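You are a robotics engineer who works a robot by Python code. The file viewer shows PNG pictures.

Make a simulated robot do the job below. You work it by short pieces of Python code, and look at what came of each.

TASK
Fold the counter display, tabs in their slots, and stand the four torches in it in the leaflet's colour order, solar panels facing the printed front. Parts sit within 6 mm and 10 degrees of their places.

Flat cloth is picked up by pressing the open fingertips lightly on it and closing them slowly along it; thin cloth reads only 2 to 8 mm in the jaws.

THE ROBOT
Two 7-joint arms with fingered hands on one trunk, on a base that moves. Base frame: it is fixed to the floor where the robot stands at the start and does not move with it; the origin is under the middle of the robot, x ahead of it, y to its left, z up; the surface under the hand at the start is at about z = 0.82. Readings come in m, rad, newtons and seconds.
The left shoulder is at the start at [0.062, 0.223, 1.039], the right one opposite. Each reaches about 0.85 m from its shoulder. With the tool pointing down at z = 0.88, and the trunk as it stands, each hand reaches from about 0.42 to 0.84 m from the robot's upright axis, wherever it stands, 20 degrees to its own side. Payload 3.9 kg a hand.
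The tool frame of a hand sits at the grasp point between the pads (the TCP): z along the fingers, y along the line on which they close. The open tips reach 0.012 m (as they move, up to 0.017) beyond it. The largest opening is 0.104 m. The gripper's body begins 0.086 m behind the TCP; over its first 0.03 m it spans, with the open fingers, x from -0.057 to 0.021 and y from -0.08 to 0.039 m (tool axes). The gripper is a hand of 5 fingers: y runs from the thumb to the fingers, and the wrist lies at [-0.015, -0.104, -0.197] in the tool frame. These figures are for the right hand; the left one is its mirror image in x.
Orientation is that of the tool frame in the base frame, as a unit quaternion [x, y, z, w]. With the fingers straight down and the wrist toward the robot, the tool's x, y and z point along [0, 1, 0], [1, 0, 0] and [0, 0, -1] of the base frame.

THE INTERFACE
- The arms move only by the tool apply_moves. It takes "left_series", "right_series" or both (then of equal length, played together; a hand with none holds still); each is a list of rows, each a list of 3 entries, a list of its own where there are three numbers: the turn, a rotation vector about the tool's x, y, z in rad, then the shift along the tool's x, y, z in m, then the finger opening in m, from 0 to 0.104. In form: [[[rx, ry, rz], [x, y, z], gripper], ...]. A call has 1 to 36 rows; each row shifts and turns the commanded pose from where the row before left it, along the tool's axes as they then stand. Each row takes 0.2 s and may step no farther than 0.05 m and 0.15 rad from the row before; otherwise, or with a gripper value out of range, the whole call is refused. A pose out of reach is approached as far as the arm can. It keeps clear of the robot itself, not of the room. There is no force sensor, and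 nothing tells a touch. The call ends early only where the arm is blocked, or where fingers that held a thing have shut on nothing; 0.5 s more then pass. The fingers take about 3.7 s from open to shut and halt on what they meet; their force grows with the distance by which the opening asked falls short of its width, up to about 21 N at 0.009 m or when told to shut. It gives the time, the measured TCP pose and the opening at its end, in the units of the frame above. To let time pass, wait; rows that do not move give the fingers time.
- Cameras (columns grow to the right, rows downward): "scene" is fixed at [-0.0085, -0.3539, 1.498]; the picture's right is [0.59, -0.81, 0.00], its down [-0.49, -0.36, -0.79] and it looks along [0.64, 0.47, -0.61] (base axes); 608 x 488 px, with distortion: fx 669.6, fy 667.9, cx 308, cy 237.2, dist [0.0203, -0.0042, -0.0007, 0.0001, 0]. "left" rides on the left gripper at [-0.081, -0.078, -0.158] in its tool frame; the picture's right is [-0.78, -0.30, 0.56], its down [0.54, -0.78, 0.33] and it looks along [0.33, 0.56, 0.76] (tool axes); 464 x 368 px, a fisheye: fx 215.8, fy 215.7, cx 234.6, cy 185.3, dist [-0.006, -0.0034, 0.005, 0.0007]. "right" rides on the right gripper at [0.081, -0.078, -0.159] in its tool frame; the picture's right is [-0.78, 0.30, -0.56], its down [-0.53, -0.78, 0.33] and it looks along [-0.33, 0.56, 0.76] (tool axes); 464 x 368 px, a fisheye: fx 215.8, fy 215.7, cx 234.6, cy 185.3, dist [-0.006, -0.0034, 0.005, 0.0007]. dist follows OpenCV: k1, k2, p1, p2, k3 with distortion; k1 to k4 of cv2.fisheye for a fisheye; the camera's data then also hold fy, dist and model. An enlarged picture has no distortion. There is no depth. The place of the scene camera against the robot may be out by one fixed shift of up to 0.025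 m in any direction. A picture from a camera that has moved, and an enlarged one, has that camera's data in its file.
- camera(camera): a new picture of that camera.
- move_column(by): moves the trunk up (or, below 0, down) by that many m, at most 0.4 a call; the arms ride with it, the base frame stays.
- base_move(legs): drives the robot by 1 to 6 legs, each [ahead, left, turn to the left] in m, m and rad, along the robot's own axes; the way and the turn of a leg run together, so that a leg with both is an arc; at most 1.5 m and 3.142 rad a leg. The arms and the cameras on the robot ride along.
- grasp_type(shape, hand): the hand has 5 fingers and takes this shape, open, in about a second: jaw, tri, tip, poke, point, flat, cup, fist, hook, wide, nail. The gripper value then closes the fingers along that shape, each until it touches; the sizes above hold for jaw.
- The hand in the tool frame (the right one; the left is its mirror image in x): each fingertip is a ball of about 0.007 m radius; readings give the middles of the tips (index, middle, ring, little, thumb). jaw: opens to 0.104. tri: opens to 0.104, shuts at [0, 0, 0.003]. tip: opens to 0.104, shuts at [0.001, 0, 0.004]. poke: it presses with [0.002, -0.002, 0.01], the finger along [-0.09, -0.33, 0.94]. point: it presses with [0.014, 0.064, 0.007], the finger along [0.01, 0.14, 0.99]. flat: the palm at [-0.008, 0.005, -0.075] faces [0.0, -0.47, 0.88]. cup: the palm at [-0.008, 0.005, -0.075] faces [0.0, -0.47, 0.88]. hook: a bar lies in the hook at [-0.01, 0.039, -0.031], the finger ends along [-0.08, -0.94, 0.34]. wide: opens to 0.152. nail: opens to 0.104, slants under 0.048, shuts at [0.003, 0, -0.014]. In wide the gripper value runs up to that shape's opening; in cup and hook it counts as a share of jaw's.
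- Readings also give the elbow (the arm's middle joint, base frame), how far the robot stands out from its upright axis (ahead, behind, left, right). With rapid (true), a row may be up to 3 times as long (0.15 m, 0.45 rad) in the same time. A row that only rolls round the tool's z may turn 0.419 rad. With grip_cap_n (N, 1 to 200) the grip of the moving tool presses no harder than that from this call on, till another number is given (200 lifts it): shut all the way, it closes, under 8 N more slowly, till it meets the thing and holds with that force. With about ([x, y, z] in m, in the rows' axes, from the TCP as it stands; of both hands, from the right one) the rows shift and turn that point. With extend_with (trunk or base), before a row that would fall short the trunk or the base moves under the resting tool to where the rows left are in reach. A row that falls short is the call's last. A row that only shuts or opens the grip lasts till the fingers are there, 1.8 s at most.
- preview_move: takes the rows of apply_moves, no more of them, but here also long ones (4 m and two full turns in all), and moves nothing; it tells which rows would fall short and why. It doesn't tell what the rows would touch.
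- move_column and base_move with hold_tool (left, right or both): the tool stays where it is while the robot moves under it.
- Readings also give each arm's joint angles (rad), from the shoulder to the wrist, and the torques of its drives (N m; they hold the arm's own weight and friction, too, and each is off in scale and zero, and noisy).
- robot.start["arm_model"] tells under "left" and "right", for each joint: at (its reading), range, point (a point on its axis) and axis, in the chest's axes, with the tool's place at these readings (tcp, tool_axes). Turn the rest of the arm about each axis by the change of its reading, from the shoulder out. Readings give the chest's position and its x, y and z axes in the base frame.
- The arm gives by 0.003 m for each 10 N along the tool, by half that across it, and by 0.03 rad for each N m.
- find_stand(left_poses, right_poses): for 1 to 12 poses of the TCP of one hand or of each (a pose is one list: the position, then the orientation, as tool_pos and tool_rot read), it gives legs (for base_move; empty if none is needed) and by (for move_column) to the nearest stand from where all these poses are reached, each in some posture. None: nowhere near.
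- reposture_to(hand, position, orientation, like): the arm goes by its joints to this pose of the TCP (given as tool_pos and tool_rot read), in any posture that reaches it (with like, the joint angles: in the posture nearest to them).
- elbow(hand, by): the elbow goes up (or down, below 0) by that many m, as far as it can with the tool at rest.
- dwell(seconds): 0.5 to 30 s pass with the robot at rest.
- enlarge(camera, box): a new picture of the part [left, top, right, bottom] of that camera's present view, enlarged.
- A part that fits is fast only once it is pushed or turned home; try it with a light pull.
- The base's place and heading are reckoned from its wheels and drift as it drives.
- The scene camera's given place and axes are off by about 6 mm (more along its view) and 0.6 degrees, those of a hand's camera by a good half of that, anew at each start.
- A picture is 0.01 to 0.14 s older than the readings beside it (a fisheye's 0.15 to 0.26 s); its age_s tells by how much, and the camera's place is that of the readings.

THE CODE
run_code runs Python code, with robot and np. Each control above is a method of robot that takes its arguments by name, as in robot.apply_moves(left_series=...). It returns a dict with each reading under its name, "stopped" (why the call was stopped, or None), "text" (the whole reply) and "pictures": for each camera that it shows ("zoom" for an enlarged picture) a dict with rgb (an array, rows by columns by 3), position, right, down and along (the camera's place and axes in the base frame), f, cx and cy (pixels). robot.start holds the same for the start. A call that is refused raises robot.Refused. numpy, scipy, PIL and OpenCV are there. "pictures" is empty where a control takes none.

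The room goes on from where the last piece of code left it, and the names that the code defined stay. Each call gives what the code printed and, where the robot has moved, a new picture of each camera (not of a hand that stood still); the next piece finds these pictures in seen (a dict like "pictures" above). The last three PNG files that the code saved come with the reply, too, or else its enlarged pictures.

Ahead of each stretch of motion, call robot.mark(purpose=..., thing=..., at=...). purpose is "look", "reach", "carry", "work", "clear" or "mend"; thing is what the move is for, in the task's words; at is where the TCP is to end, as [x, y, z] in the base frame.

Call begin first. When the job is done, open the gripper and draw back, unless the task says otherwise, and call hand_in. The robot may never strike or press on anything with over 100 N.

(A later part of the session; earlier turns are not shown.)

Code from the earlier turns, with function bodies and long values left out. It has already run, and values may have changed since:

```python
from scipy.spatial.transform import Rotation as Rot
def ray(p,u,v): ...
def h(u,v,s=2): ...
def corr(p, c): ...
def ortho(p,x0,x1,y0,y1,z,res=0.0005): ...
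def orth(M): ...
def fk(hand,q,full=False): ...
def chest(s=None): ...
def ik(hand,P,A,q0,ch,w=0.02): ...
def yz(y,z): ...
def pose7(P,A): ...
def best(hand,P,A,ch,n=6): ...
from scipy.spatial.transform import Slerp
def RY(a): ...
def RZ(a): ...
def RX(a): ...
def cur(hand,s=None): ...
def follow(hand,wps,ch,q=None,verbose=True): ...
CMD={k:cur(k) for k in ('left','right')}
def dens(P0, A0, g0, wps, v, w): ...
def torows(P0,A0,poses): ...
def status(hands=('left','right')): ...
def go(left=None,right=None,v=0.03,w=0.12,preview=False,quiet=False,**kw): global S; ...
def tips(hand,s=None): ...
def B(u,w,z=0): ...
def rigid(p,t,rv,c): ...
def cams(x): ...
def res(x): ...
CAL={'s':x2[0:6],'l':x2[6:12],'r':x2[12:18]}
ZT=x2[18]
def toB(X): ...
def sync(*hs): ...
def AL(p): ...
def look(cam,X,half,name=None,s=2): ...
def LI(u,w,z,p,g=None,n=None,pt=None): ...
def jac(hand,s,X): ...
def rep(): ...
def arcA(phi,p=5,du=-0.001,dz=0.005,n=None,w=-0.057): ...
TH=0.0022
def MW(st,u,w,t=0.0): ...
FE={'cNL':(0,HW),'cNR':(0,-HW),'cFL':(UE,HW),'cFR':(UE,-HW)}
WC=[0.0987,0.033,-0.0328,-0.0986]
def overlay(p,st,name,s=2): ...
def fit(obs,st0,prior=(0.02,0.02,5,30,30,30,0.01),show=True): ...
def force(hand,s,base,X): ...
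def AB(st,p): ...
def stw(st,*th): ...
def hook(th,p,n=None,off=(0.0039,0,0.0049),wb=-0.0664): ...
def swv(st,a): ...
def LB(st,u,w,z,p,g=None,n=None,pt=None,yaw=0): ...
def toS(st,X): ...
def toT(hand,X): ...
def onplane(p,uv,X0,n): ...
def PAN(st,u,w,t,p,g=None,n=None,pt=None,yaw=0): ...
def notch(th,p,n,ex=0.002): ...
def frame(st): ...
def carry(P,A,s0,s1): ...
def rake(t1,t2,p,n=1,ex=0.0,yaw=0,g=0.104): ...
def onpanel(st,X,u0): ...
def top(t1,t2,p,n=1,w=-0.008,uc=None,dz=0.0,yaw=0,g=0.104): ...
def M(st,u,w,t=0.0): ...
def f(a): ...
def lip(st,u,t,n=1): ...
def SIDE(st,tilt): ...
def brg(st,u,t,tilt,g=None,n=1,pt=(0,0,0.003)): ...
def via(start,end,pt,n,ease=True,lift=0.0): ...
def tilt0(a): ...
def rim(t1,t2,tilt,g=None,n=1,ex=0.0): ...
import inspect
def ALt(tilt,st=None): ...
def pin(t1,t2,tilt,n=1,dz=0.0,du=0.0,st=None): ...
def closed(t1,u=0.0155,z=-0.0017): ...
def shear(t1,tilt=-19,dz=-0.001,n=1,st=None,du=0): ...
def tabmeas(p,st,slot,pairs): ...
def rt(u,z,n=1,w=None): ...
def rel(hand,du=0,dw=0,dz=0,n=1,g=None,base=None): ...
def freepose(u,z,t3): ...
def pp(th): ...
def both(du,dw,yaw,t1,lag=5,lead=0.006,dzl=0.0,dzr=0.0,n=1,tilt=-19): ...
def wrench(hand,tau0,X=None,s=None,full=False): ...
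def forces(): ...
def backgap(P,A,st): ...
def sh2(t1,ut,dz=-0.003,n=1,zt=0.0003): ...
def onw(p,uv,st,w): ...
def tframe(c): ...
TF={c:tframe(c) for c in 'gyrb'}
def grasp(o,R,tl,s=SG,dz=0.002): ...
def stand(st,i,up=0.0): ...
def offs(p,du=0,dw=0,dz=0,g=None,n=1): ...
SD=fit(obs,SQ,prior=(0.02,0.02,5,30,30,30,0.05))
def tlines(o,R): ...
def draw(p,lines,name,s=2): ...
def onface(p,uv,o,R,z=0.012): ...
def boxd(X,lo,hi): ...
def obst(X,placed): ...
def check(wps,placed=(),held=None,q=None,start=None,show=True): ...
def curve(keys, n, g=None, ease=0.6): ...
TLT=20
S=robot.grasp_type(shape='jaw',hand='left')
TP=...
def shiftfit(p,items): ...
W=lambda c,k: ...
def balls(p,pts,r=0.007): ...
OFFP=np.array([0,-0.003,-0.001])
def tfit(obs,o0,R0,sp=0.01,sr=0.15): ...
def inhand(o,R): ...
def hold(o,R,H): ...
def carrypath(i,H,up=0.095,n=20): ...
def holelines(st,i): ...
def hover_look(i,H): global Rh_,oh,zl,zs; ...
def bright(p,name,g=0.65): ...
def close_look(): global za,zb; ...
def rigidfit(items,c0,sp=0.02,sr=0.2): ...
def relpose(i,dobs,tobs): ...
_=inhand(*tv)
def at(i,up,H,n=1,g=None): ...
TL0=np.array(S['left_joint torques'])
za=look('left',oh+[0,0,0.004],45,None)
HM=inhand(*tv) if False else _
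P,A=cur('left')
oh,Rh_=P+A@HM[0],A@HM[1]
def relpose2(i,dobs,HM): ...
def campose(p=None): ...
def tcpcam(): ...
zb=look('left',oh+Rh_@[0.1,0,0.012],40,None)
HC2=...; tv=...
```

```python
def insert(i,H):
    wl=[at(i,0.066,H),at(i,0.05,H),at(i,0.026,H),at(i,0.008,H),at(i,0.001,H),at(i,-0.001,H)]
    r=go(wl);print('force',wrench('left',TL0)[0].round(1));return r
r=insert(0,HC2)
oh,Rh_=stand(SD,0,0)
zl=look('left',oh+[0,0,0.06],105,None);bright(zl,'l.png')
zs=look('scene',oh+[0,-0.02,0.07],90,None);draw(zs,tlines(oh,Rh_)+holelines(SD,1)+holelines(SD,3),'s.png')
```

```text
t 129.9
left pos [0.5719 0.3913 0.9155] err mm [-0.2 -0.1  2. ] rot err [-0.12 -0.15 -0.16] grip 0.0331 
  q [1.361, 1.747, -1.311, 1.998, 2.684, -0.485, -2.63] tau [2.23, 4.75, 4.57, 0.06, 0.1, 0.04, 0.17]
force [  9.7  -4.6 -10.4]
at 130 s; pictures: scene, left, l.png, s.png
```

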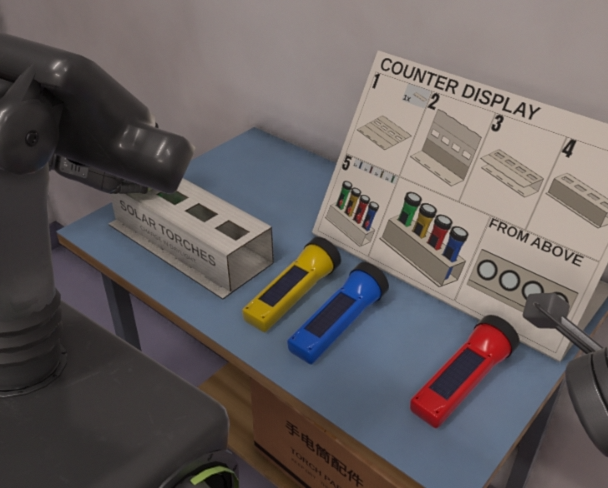

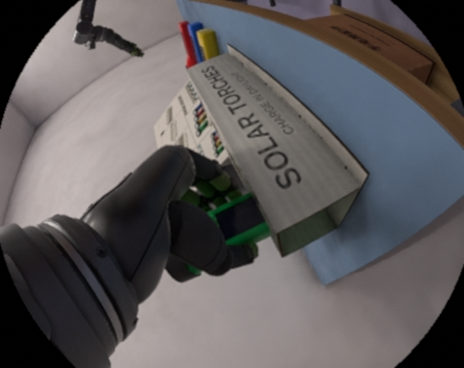

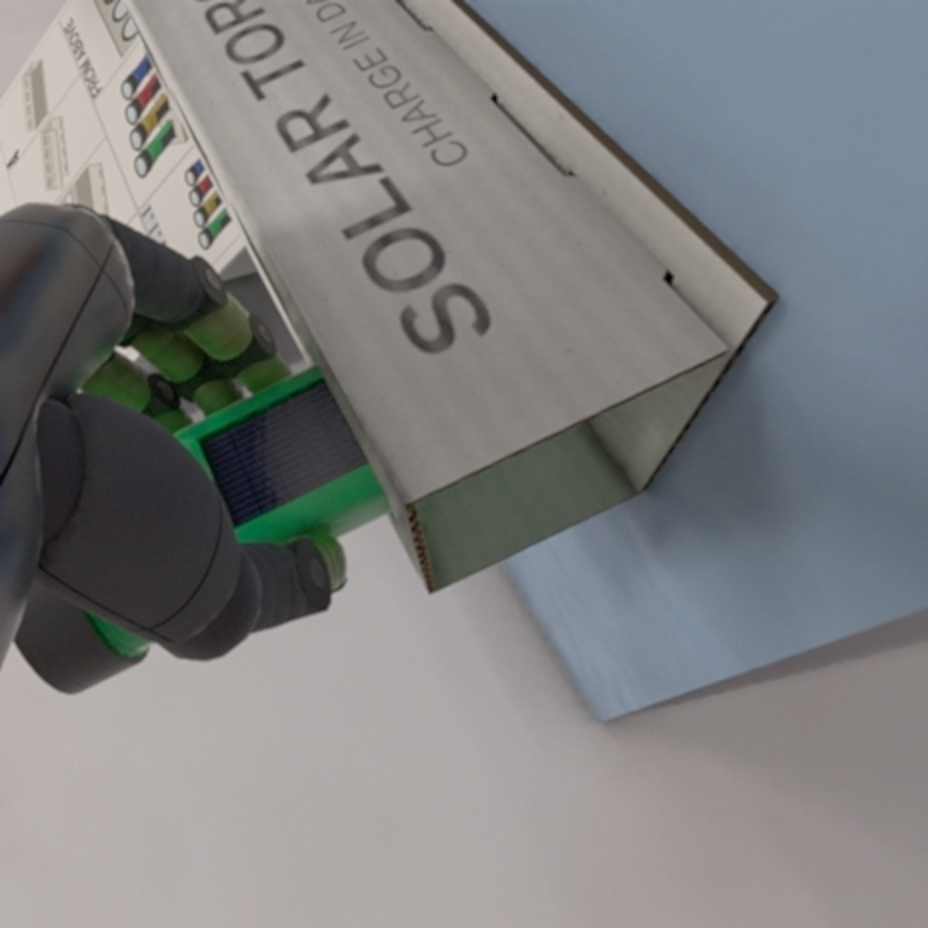

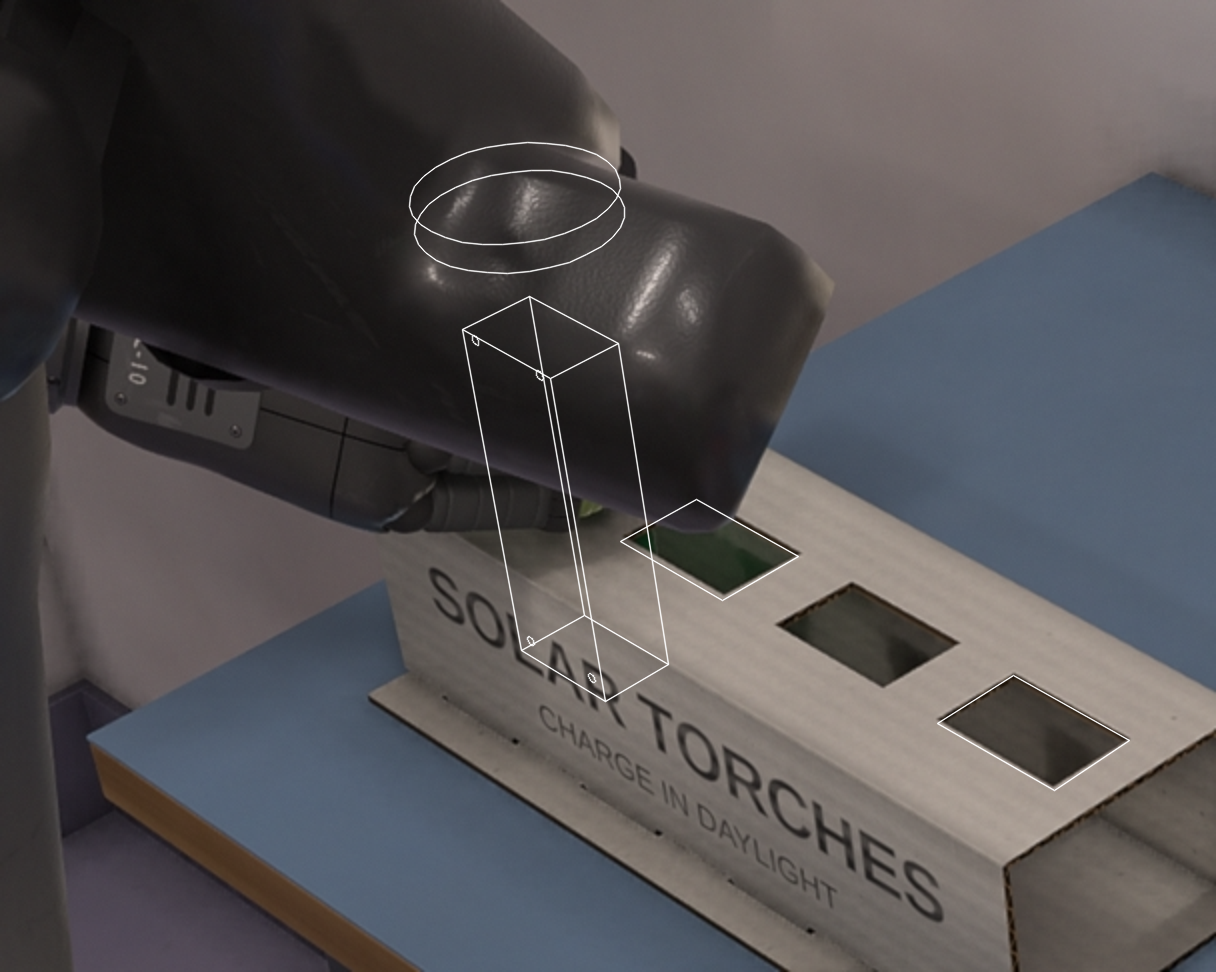

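```python
src=inspect.getsource(check).replace("if held is not None: sp+=","if held is None: sp+=[('fing',P+A@np.array(v),0.01) for v in ([-0.006,0.041,0.003],[0.027,0.041,0],[0.043,0.043,-0.013],[0,-0.042,0.003],[-0.01,0.055,-0.03],[0,-0.05,-0.03])] if k>=k0 else []\n        if held is not None: sp+=").replace("show=True","show=True,k0=0")
exec(src)
def topick(c,n,tl=TLT,g=0.066):
    P0,A0=CMD['left'];Pp,Ap=grasp(*TF[c][:2],tl);Pp=Pp+OFFP;Rf=frame(SD)[0];sl=Slerp([0,1],Rot.from_matrix([A0,Ap]))
    k1=P0+Rf@[-0.02,0,0.004];k2=P0+Rf@[-0.043,-0.012,0.018]
    ym=max(Pp[1]+0.06,0.11);f=(P0[1]-ym)/(P0[1]-Pp[1])
    keys=[(P0,A0),(k1,A0),(k2,sl(0.03).as_matrix()),(np.array([0.52+(Pp[0]-0.52)*f*0.8,ym,0.96]),sl(0.1+0.8*f).as_matrix()),(Pp+[0.004,0.006,0.075],Ap),(Pp+[0.003,0,0.045],Ap)]
    wl=curve(keys,n)
    return [w[:2]+(0.05 if k<3 else g,1) for k,w in enumerate(wl)],(Pp,Ap)
wl,(Pp,Ap)=topick('y',17)
q=check(wl+[(Pp,Ap,None,2)],placed=(0,),k0=2)
go(wl+[(Pp,Ap,None,2)],preview=True)
```

```text
19 rows; max step 0.03 0.134 dq 0.34 ik err 0.0 q [ 1.47  0.56 -1.13  1.41  1.89 -1.5  -0.7 ] elbow [0.41 0.38 0.97] 
  near: {('hand', 't0'): (np.float64(0.016), 0), ('hand', 'disp'): (np.float64(0.025), 18), ('fing', 'disp'): (np.float64(0.011), 17), ('fing', 't0'): (np.float64(0.005), 3), ('fore', 't0'): (np.float64(0.042), 18), ('fore', 'disp'): (np.float64(0.058), 18)}
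19 rows; every row is in reach
left fingertips at the last pose, as now bent (base frame): [[0.563, 0.064, 0.84], [0.58, 0.065, 0.836], [0.597, 0.065, 0.836], [0.615, 0.063, 0.844], [0.571, 0.115, 0.839]]
at 130 s; pictures: scene
```

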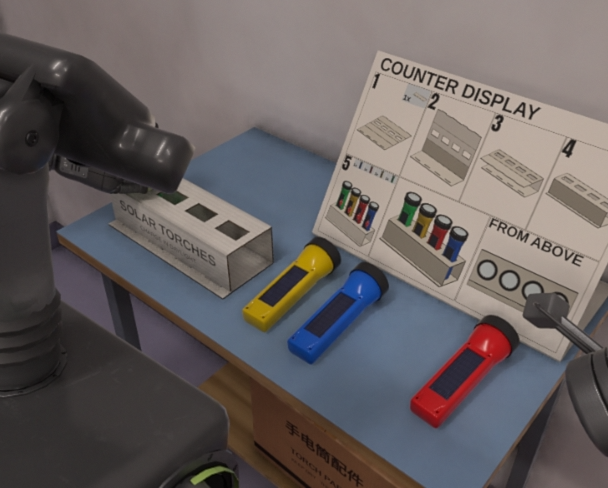

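```python
def topick(c,n,tl=TLT,g=0.064):
    P0,A0=CMD['left'];Pp,Ap=grasp(*TF[c][:2],tl);Pp=Pp+OFFP;Rf=frame(SD)[0];sl=Slerp([0,1],Rot.from_matrix([A0,Ap]))
    k1=P0+Rf@[-0.03,0,0.005];k2=P0+Rf@[-0.052,-0.008,0.014]
    ym=max(Pp[1]+0.06,0.11);f=(P0[1]-ym)/(P0[1]-Pp[1])
    keys=[(P0,A0),(k1,A0),(k2,sl(0.02).as_matrix()),(np.array([0.515+(Pp[0]-0.515)*f*0.8,ym,0.965]),sl(0.1+0.8*f).as_matrix()),(Pp+[0.004,0.004,0.078],Ap),(Pp+[0.003,0,0.045],Ap)]
    wl=curve(keys,n)
    return [w[:2]+(None if k<3 else g,1) for k,w in enumerate(wl)],(Pp,Ap)
wl,(Pp,Ap)=topick('y',17)
q=check(wl+[(Pp,Ap,None,2)],placed=(0,),k0=2)
robot.mark(purpose='clear',thing='green torch',at=[float(v) for v in wl[2][0]])
r=go([(None,None,0.056,1)]);print(S['left_fingertips'])
zl=look('left',stand(SD,0)[0]+[0,0,0.1],70,None);bright(zl,'l.png')
```

```text
19 rows; max step 0.031 0.137 dq 0.36 ik err 0.0 q [ 1.45  0.55 -1.1   1.41  1.87 -1.51 -0.7 ] elbow [0.41 0.38 0.96] 
  near: {('hand', 't0'): (np.float64(0.016), 0), ('hand', 'disp'): (np.float64(0.025), 18), ('fing', 'disp'): (np.float64(0.011), 17), ('fing', 't0'): (np.float64(0.009), 4), ('fore', 't0'): (np.float64(0.042), 18), ('fore', 'disp'): (np.float64(0.055), 18)}
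t 131.9
left pos [0.5708 0.3901 0.9145] err mm [-1.3 -1.3  1. ] rot err [ 0.18  0.19 -0.37] grip 0.0551 
  q [1.356, 1.747, -1.307, 2.0, 2.674, -0.483, -2.62] tau [3.99, 5.94, 8.0, 0.72, 0.44, 0.39, 0.13]
[[-0.0054, 0.0357, 0.0033], [0.0116, 0.0342, 0.0041], [0.0277, 0.035, -0.0003], [0.0427, 0.0377, -0.012], [-0.0002, -0.0357, 0.0033]]
at 132 s; pictures: scene, left, l.png
```

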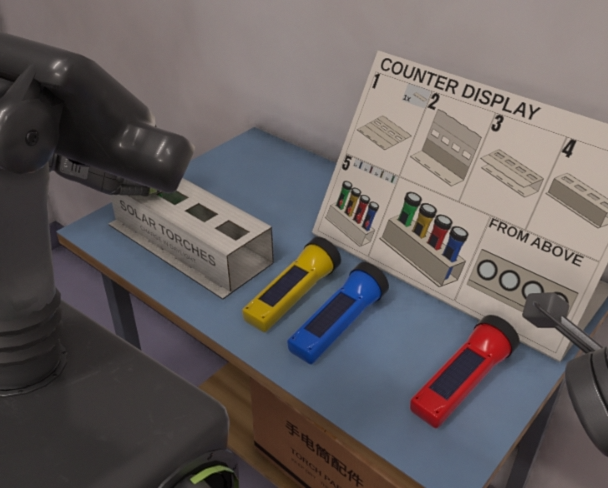

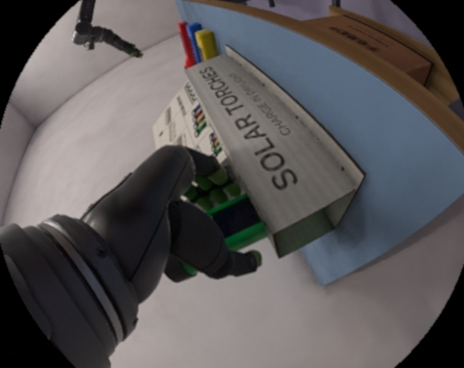

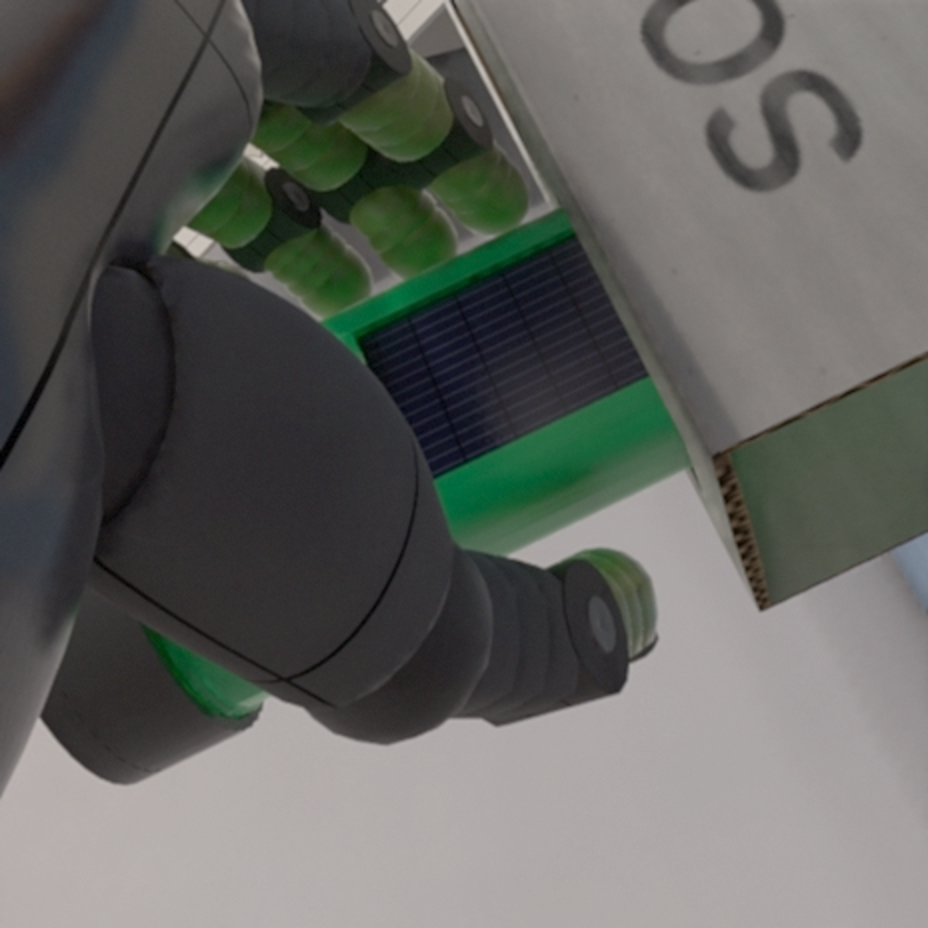

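```python
robot.mark(purpose='reach',thing='yellow torch',at=[float(v) for v in Pp])
r=go(wl)
print(S['left_elbow'])
o,R=TF['y'][:2]
zl=look('left',o+R@[0.07,0,0],100,None);draw(zl,tlines(o,R),'l.png')
zs=look('scene',Pp+[0,0.12,0.06],130,'s.png')
check([(Pp,Ap,None,2)],placed=(0,))
```

```text
t 135.7
left pos [0.574  0.0901 0.8863] err mm [-0.3  2.2 -2.1] rot err [-0.08 -0.03 -0.03] grip 0.0631 
  q [1.567, 0.562, -1.138, 1.438, 1.948, -1.525, -0.63] tau [15.29, 1.22, 7.75, 1.55, 0.61, 0.49, 0.01]
[0.4161, 0.3834, 0.9945]
2 rows; max step 0.023 0.0 dq 0.06 ik err 0.0 q [ 1.48  0.57 -1.16  1.42  1.91 -1.48 -0.71] elbow [0.41 0.38 0.97] 
  near: {('fore', 't0'): (np.float64(0.042), 1), ('hand', 'disp'): (np.float64(0.025), 1), ('fing', 'disp'): (np.float64(0.011), 0)}
at 136 s; pictures: scene, left, l.png, s.png
```

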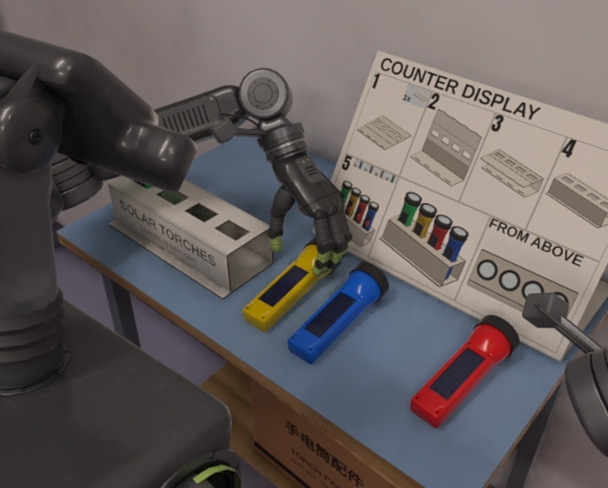

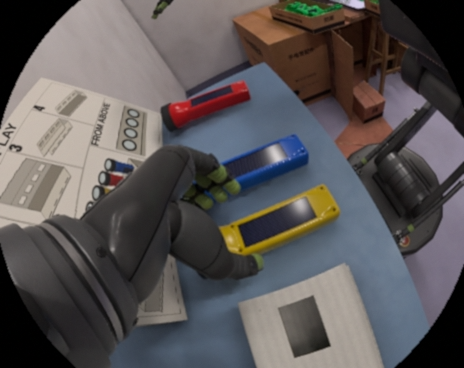

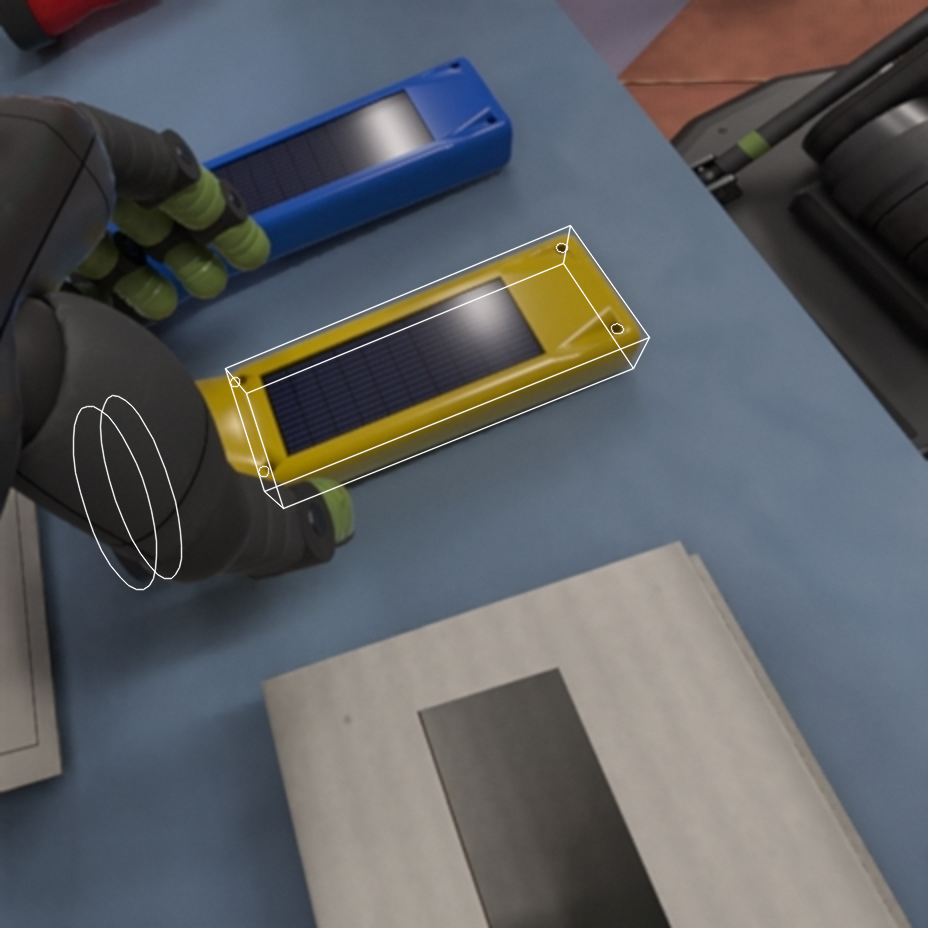

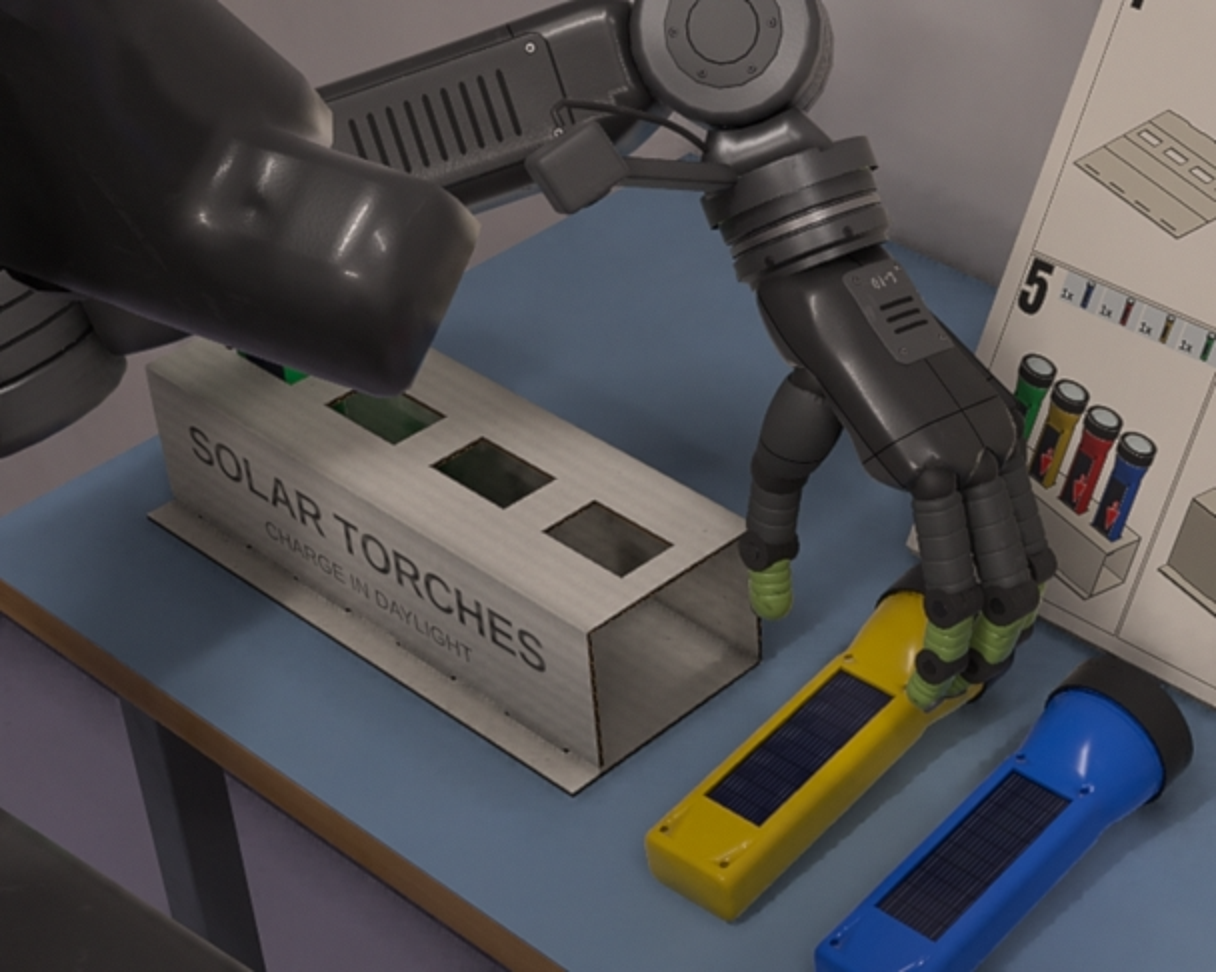

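```python
def pick(c,Pp,Ap,g=0.056):
    global zl,zs,o,R
    r=go([(Pp+[0.0015,0,0.022],Ap,g,2),(Pp,Ap,g,2),(None,None,0.0,1)])
    print(S['left_elbow'],S['left_fingertips']);o,R=TF[c][:2]
    zl=look('left',o+R@[0.06,0,0],75,'l.png')
    zs=look('scene',Pp,80,None);draw(zs,tlines(o,R)+tlines(*TF['b'][:2]),'s.png')
pick('y',Pp,Ap)
```

```text
t 138.6
left pos [0.5717 0.0892 0.8421] err mm [ 0.4  1.3 -1.3] rot err [-0.08 -0.15 -0.03] grip 0.0341 
  q [1.482, 0.574, -1.152, 1.463, 1.897, -1.468, -0.67] tau [15.56, 1.03, 7.95, 1.99, 0.73, 0.36, 0.02]
[0.4108, 0.3853, 0.9707] [[-0.0055, 0.0252, 0.0043], [0.0101, 0.0243, 0.0042], [0.0282, 0.0206, 0.0016], [0.0422, 0.0245, -0.0121], [-0.0015, -0.0273, 0.0031]]
at 139 s; pictures: scene, left, l.png, s.png
```

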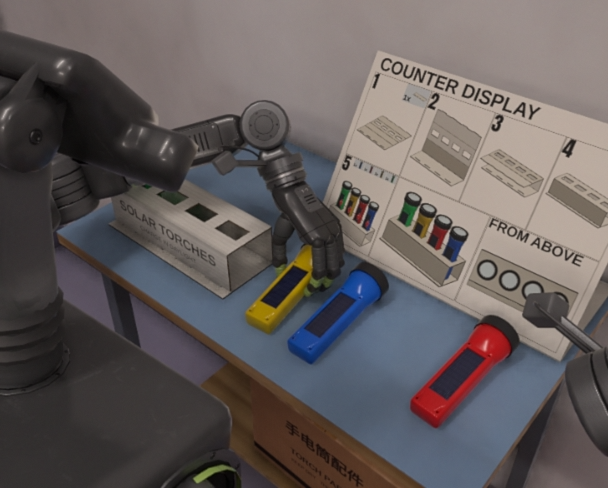

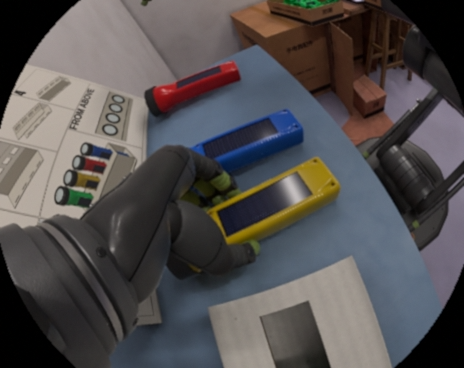

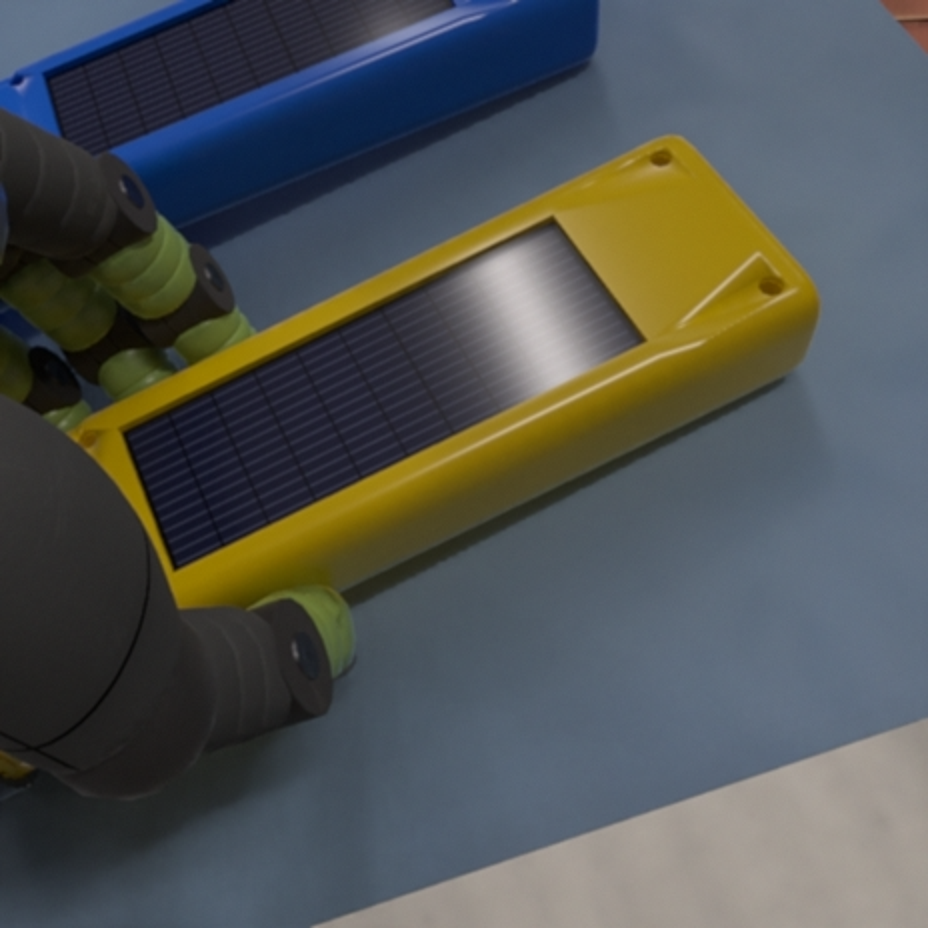

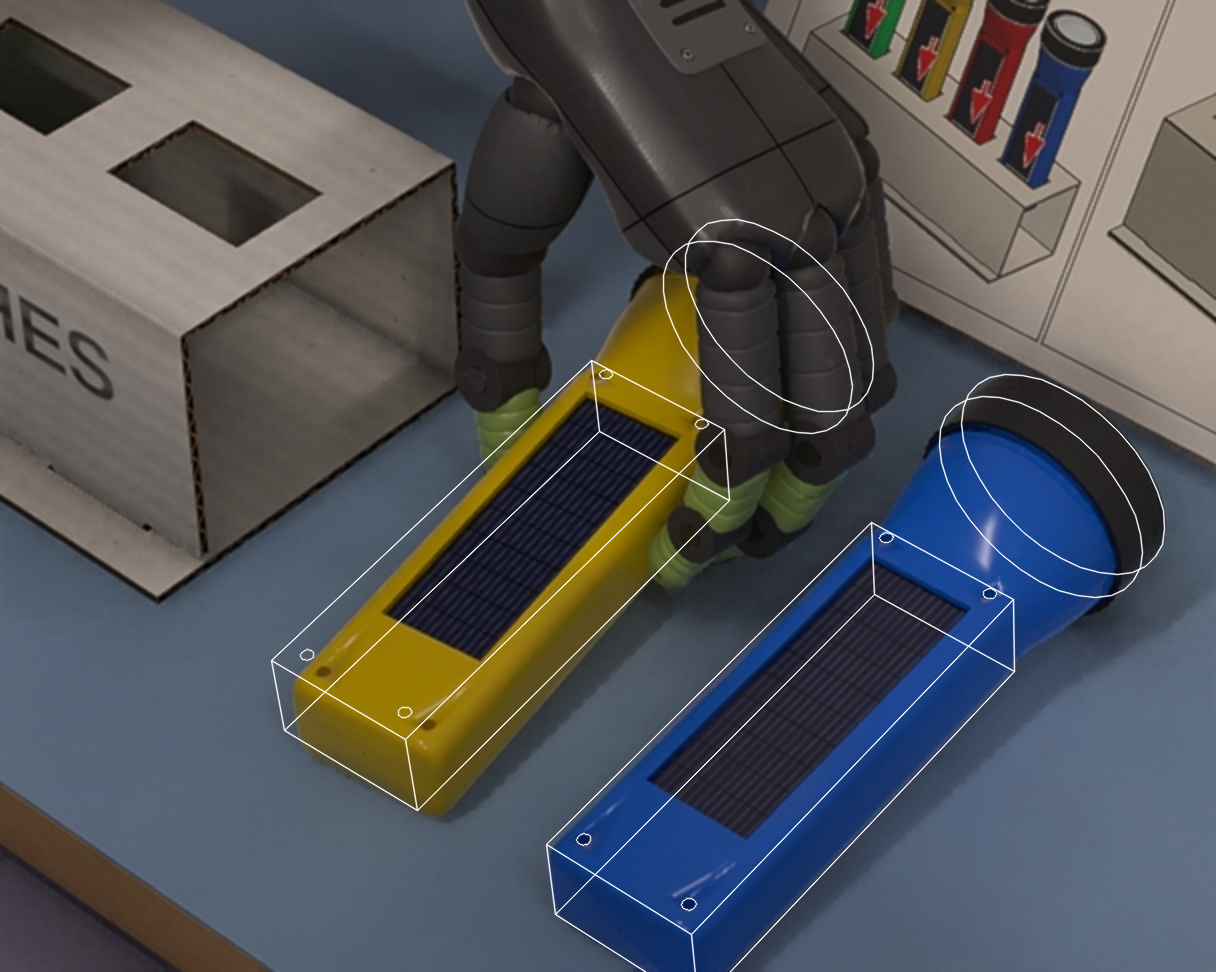

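```python
oh,Rh_=o,R
def handfit(d):
    tt,tR=rigidfit([(zl,o+R@TP[n],uv) for n,uv in d.items()],o)
    # express through the camera, free of reading noise
    Cp,CA=np.array(zl['position']),None
    p=corr(robot.camera(camera='left')['pictures']['left'],CAL['l']);raw=robot.camera(camera='left')['pictures']['left']
    Cc=orth(np.array([[-0.78,-0.30,0.56],[0.54,-0.78,0.33],[0.33,0.56,0.76]]).T)
    A=np.array([raw['right'],raw['down'],raw['along']]).T@Cc.T;A=orth(A);P=np.array(raw['position'])-A@[-0.081,-0.078,-0.158]
    ot,Rt_=o+tt,tR@R;H=(A.T@(ot-P),A.T@Rt_);P0,A0=grasp(np.zeros(3),np.eye(3),TLT)
    print('grip point in torch',Rt_.T@(P-ot),'turn',np.degrees(Rot.from_matrix(A0@H[1]).as_rotvec()).round(1),'cam tcp - cmd',P-CMD['left'][0]);return H,(P,A)
HY,(Pc,Ac)=handfit({'TR':(660,158),'TL':(771,286),'pTR':(553,212),'pTL':(648,342),'pHR':(118,429),'pHL':(173,571),'HR':(88,440)})
def tri2(a,b):
    (o1,d1),(o2,d2)=a,b;s=np.linalg.lstsq(np.c_[d1,-d2],o2-o1,rcond=None)[0];return o1+s[0]*d1,np.linalg.norm(o1+s[0]*d1-o2-s[1]*d2)
for nm,ul,us in [('thumb IP hub',(306,657),(477,381)),('index DIP hub',(212,273),(690,535)),('index PIP hub',(130,189),(712,457))]:
    X,e=tri2(ray(zl,*h(*ul)),ray(zs,*h(*us)));xt=Ac.T@(X-Pc);print(nm,'tool',xt,'torch',HY[1].T@(xt-HY[0]),round(e,4))
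print('thumb tip in torch',HY[1].T@(np.array(S['left_fingertips'][4])-HY[0]))
```

```text
res px [2.1 0.9 2.8 1.8 3.  1.3 3.9] 
 shift mm [-2.6 -8.6  1.1] deg [0.18 0.57 3.83] +- [0.12 0.4  0.67 0.81 0.64 0.32]
grip point in torch [ 0.0948  0.0016 -0.0007] turn [0.6 0.6 3.5] cam tcp - cmd [-0.0005  0.0023 -0.0013]
thumb IP hub tool [-0.0104 -0.0341 -0.0171] torch [0.0927 0.0361 0.0186] 0.0007
index DIP hub tool [-0.0152  0.0347 -0.0102] torch [ 0.0817 -0.0322  0.0143] 0.0005
index PIP hub tool [-0.0178  0.0392 -0.0349] torch [ 0.0872 -0.0368  0.0386] 0.0005
thumb tip in torch [ 0.094   0.029  -0.0034]
at 139 s; pictures: none, as the robot has not moved
```

```python
def stand2(st,i,up):
    Rf=frame(st)[0];hc=MW(st,0.22,WC[i],TH/2);k=np.clip((up-0.004)/0.03,0,1)
    R=Rf@Rot.from_rotvec(np.radians([9*k,-4.5*k,0])).as_matrix()@RY(-90)
    return hc-R@[hc[2]-ZT-up,0,0],R
def at2(i,up,H,n=1,g=None): return hold(*stand2(SD,i,up),H)+(g,n)
for up in (0.088,0.07,0.05,0.034,0.02,0.01,0):
    o_,R_=stand2(SD,1,up);out=[]
    for v,r_ in (([0.094,0.029,-0.003],0.008),([0.093,0.036,0.018],0.009),([0.111,0.036,0.012],0.009),([0.115,0.042,0.04],0.014)):
        x=toS(SD,o_+R_@v);rr=np.interp(x[2],[0.115,0.146,0.147],[0.02,0.0275,0.029]);out.append((round(x[2],3),round(np.hypot(x[0]-0.0592,x[1]-WC[0])-rr-r_,4)))
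    print(up,np.array(out).tolist())
def carrypath(i,H,up=0.088,n=20,off=np.zeros(3)):
    P0,A0=CMD['left'];E=hold(*stand2(SD,i,up),H);E=(E[0]+off,E[1]);sl=Slerp([0,1],Rot.from_matrix([A0,E[1]]))
    y0,y1=P0[1],E[0][1];ye=max(min(0.12,y0+0.6*(y1-y0)),y0+0.02)
    f=(ye-y0)/(y1-y0)
    keys=[(P0,A0),(P0+[0,0.001,0.045],sl(0.02).as_matrix()),(np.array([P0[0]+(E[0][0]-P0[0])*f,ye,0.995]),sl(0.2+0.7*f).as_matrix()),E]
    return curve(keys,n)
OFFH=np.array([0,-0.003,0.001])
wl=carrypath(1,HY,n=17,off=OFFH)
q=check(wl,placed=(0,),held=HY)
dn=[at2(1,u,HY) for u in (0.07,0.052,0.034,0.022,0.012,0.004,0)]
check(dn,placed=(0,),q=q,start=wl[-1])
go(wl+dn,preview=True)
```

```text
0.088 [[0.185, 0.018], [0.183, 0.0166], [0.202, 0.0171], [0.204, 0.0246]]
0.07 [[0.167, 0.0151], [0.166, 0.0134], [0.184, 0.0139], [0.187, 0.0217]]
0.05 [[0.148, 0.0119], [0.146, 0.0113], [0.164, 0.0104], [0.167, 0.0185]]
0.034 [[0.132, 0.0142], [0.13, 0.0124], [0.149, 0.0076], [0.151, 0.0159]]
0.02 [[0.116, 0.0122], [0.115, 0.0099], [0.133, 0.0045], [0.137, 0.0126]]
0.01 [[0.105, 0.0099], [0.104, 0.0069], [0.122, 0.0032], [0.126, 0.0116]]
0 [[0.094, 0.0088], [0.093, 0.0057], [0.111, 0.003], [0.115, 0.0125]]
17 rows; max step 0.035 0.131 dq 0.23 ik err 0.0 q [ 1.38  1.71 -1.04  2.24  2.   -0.44 -1.9 ] elbow [0.11 0.55 1.06] 
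  near: {('fore', 't0'): (np.float64(0.043), 0), ('hand', 'disp'): (np.float64(0.038), 0), ('torch', 'disp'): (np.float64(0.013), 14), ('torch', 't0'): (np.float64(0.03), 16)}
7 rows; max step 0.02 0.07 dq 0.18 ik err 0.0 q [ 1.46  1.69 -1.43  2.12  2.58 -0.33 -2.54] elbow [0.11 0.55 1.05] 
  near: {('hand', 't0'): (np.float64(0.03), 5), ('fing', 't0'): (np.float64(-0.008), 5), ('fing', 'disp'): (np.float64(0.004), 6), ('hand', 'disp'): (np.float64(0.031), 6)}
24 rows; every row is in reach
left fingertips at the last pose, as now bent (base frame): [[0.566, 0.305, 0.907], [0.572, 0.305, 0.923], [0.575, 0.306, 0.94], [0.567, 0.302, 0.958], [0.57, 0.356, 0.915]]
at 139 s; pictures: scene
```

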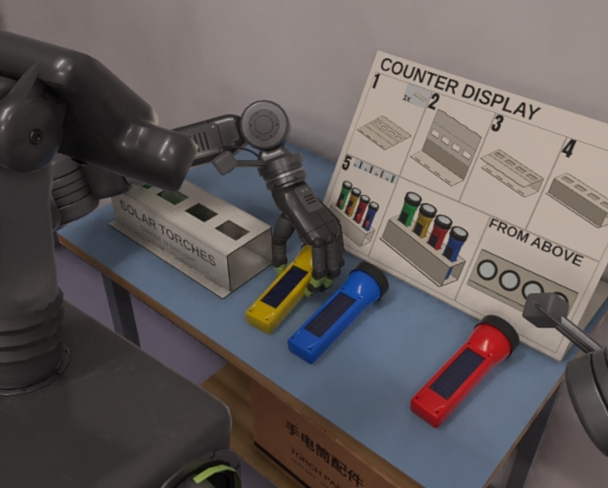

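```python
robot.mark(purpose='carry',thing='yellow torch',at=[float(v) for v in dn[-1][0]])
r=go(wl)
def hover_look(i,H):
    global zl,zs,oh,Rh_,za,zb
    P,A=cur('left');oh,Rh_=P+A@H[0],A@H[1]
    zl=look('left',oh+[0,0,0.015],105,None);bright(zl,'l.png',0.8)
    za=look('left',oh+[0,-0.005,0.002],48,None);bright(za,'a.png',0.8)
    zb=look('left',oh+Rh_@[0.1,0,0.012],40,None);bright(zb,'b.png',0.8)
hover_look(1,HY)
```

```text
t 142.5
left pos [0.5541 0.3097 1.0044] err mm [-2.1  0.5  0.4] rot err [-0.06  0.18 -0.21] grip 0.0336 
  q [1.325, 1.737, -0.967, 2.279, 1.969, -0.44, -1.843] tau [3.76, 5.18, 7.6, -0.13, 0.1, 1.18, 0.11]
at 142 s; pictures: scene, left, l.png, a.png, b.png
```

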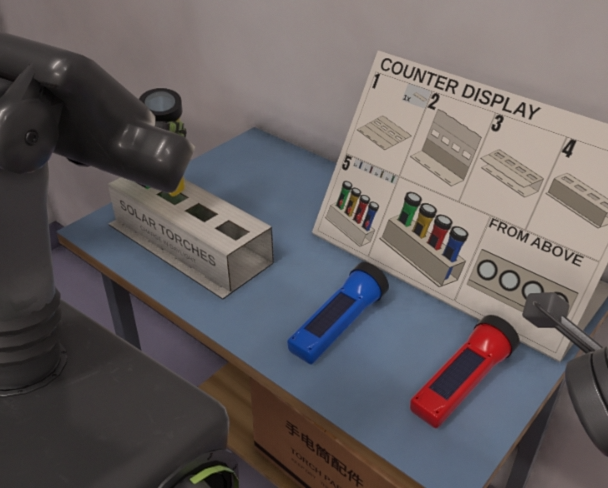

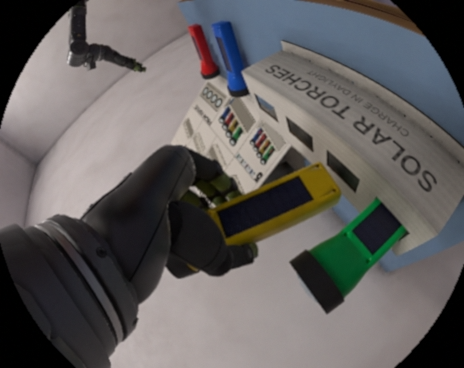

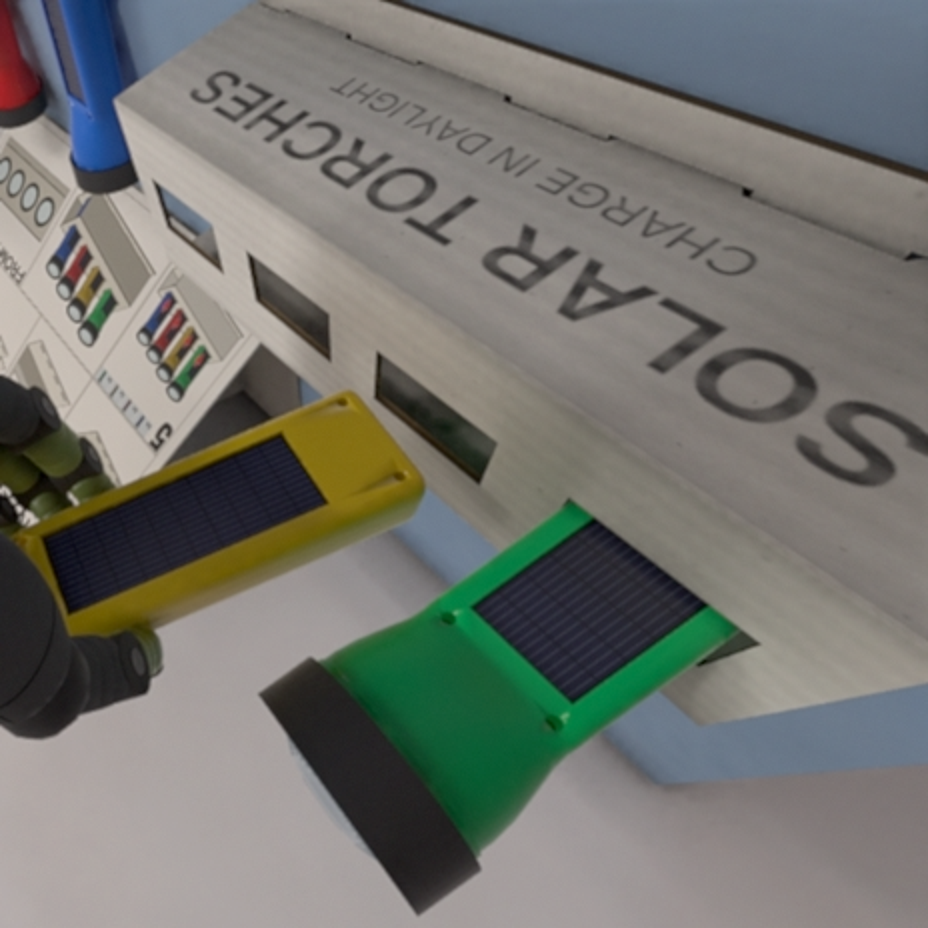

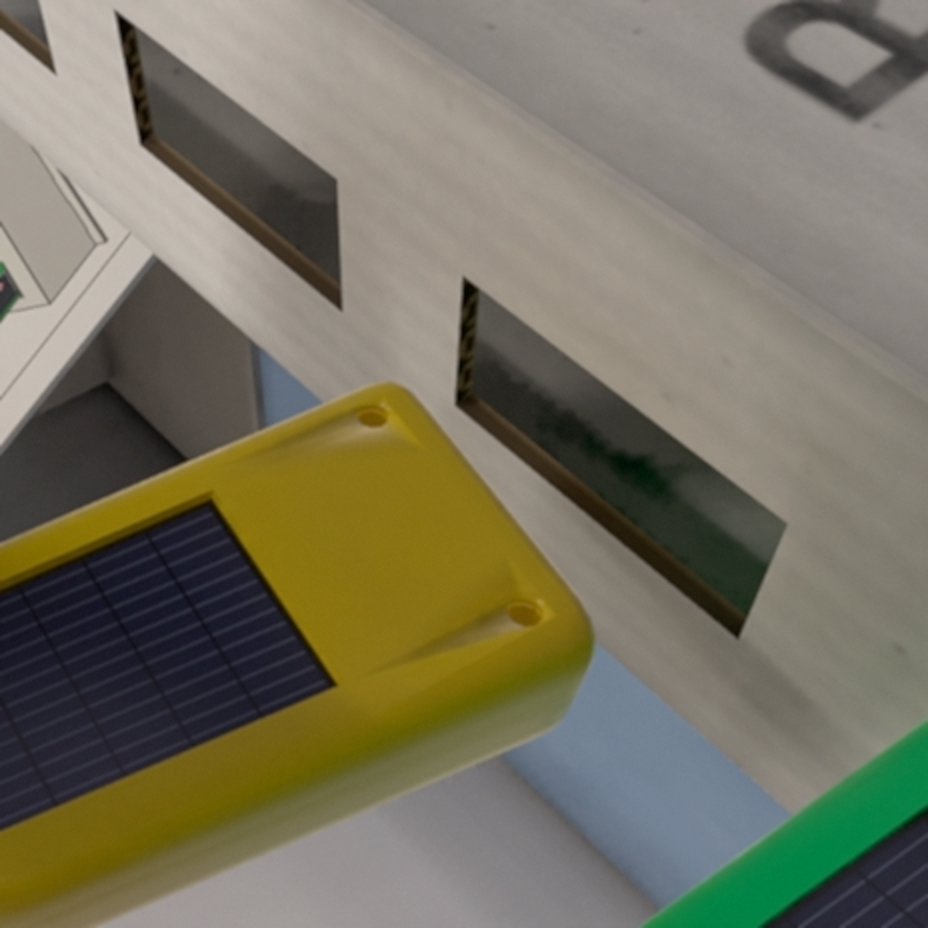

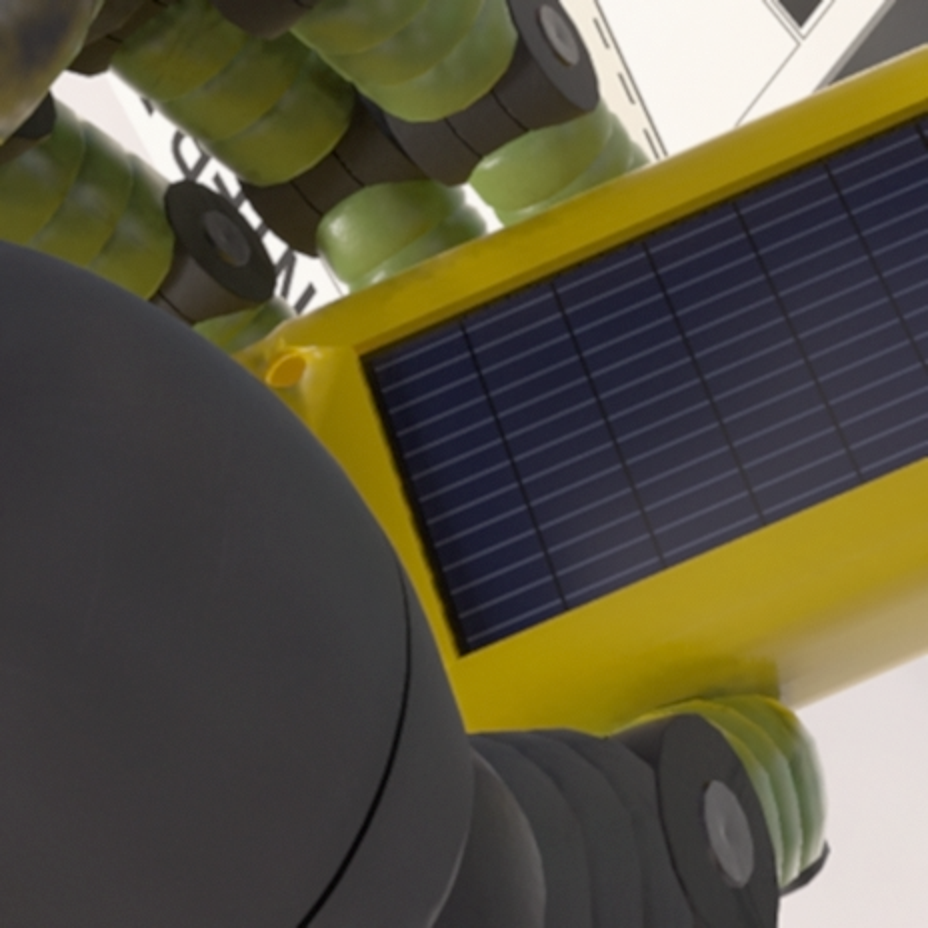

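```python
def relpose(i,dobs,tobs,others={}):
    hc=MW(SD,0.22,WC[i],TH);Rf=frame(SD)[0]
    it=[(p,MW(SD,*FE[n.rstrip('o')],TH if n.endswith('o') else 0),uv) for p,d in dobs for n,uv in d.items()]
    dt,dR=rigidfit(it,hc,sr=0.008)
    tt,tR=rigidfit([(p,oh+Rh_@TP[n],uv) for p,d in tobs for n,uv in d.items()],oh)
    o=hc+dR.T@(oh+tt-hc-dt);R=dR.T@tR@Rh_
    o0,R0_=stand2(SD,i,0.088)
    print('tail vs planned hover (u,w,z) mm',(Rf.T@(o-o0)*1000).round(1),'turn deg',np.degrees(Rf.T@Rot.from_matrix(R@R0_.T).as_rotvec()).round(1))
    for j,(p,d) in others.items():
        oj,Rj=stand(SD,j);c=oj+Rj@[0.11,0,0]
        t2,R2=rigidfit([(p,oj+Rj@TP[n],uv) for n,uv in d.items()],c,sr=0.01)
        print('standing torch',j+1,'offset at 0.11 m (mm)',(Rf.T@(hc+dR.T@(c+t2-hc-dt)-c)*1000).round(1))
    P,A=CMD['left'];return (A.T@(o-P),A.T@R)
HC=relpose(1,[(za,{'h2FRo':(463,276),'h2NRo':(454,405),'h2NLo':(739,640),'h2FLo':(788,524),'h3FLo':(337,180),'h3NLo':(342,312),'h3NRo':(139,145),'h3FRo':(114,10),'h4NLo':(56,75)}),
 (zl,{'h4FRo':(153,180),'h4NRo':(169,228),'k3Ro':(114,99),'h1FLo':(762,643),'h1FRo':(569,499),'k2Lo':(703,724),'s2NL':(754,192),'s3NL':(511,99),'s4NL':(350,35)})],
 [(za,{'TR':(372,417),'TL':(524,614),'pTR':(213,491),'pTL':(337,686)}),(zb,{'pHR':(353,350),'pHL':(456,659),'HR':(287,369)})],
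 {0:(zl,{'HR':(448,617),'HL':(552,722),'pHR':(467,607),'pHL':(574,705)})})
```

```text
res px [1.5 1.4 1.  0.6 0.8 0.8 0.2 1.  0.7 1.8 1.6 3.6 0.8 1.3 3.4 0.9 1.7 0.3] 
 shift mm [ 1.4 -1.5  1.2] deg [ 0.26  0.6  -0.35] +- [0.36 0.18 0.21 0.1  0.21 0.14]
 res px [3.  1.2 3.3 1.3 5.5 3.3 6.8] 
 shift mm [2.  5.5 1. ] deg [ 2.51 -0.91 -0.66] +- [0.4  0.25 0.07 0.22 0.4  0.49]
tail vs planned hover (u,w,z) mm [-2.2  4.3  1.2] turn deg [ 2.3 -1.2 -0.5]
 res px [2.  1.5 2.9 1.9] 
 shift mm [-0.5 -3.5  2.8] deg [-0.1  -0.03  0.05] +- [2.64 0.34 0.83 0.49 0.57 0.57]
standing torch 1 offset at 0.11 m (mm) [-2.6 -2.   1.4]
at 142 s; pictures: none, as the robot has not moved
```

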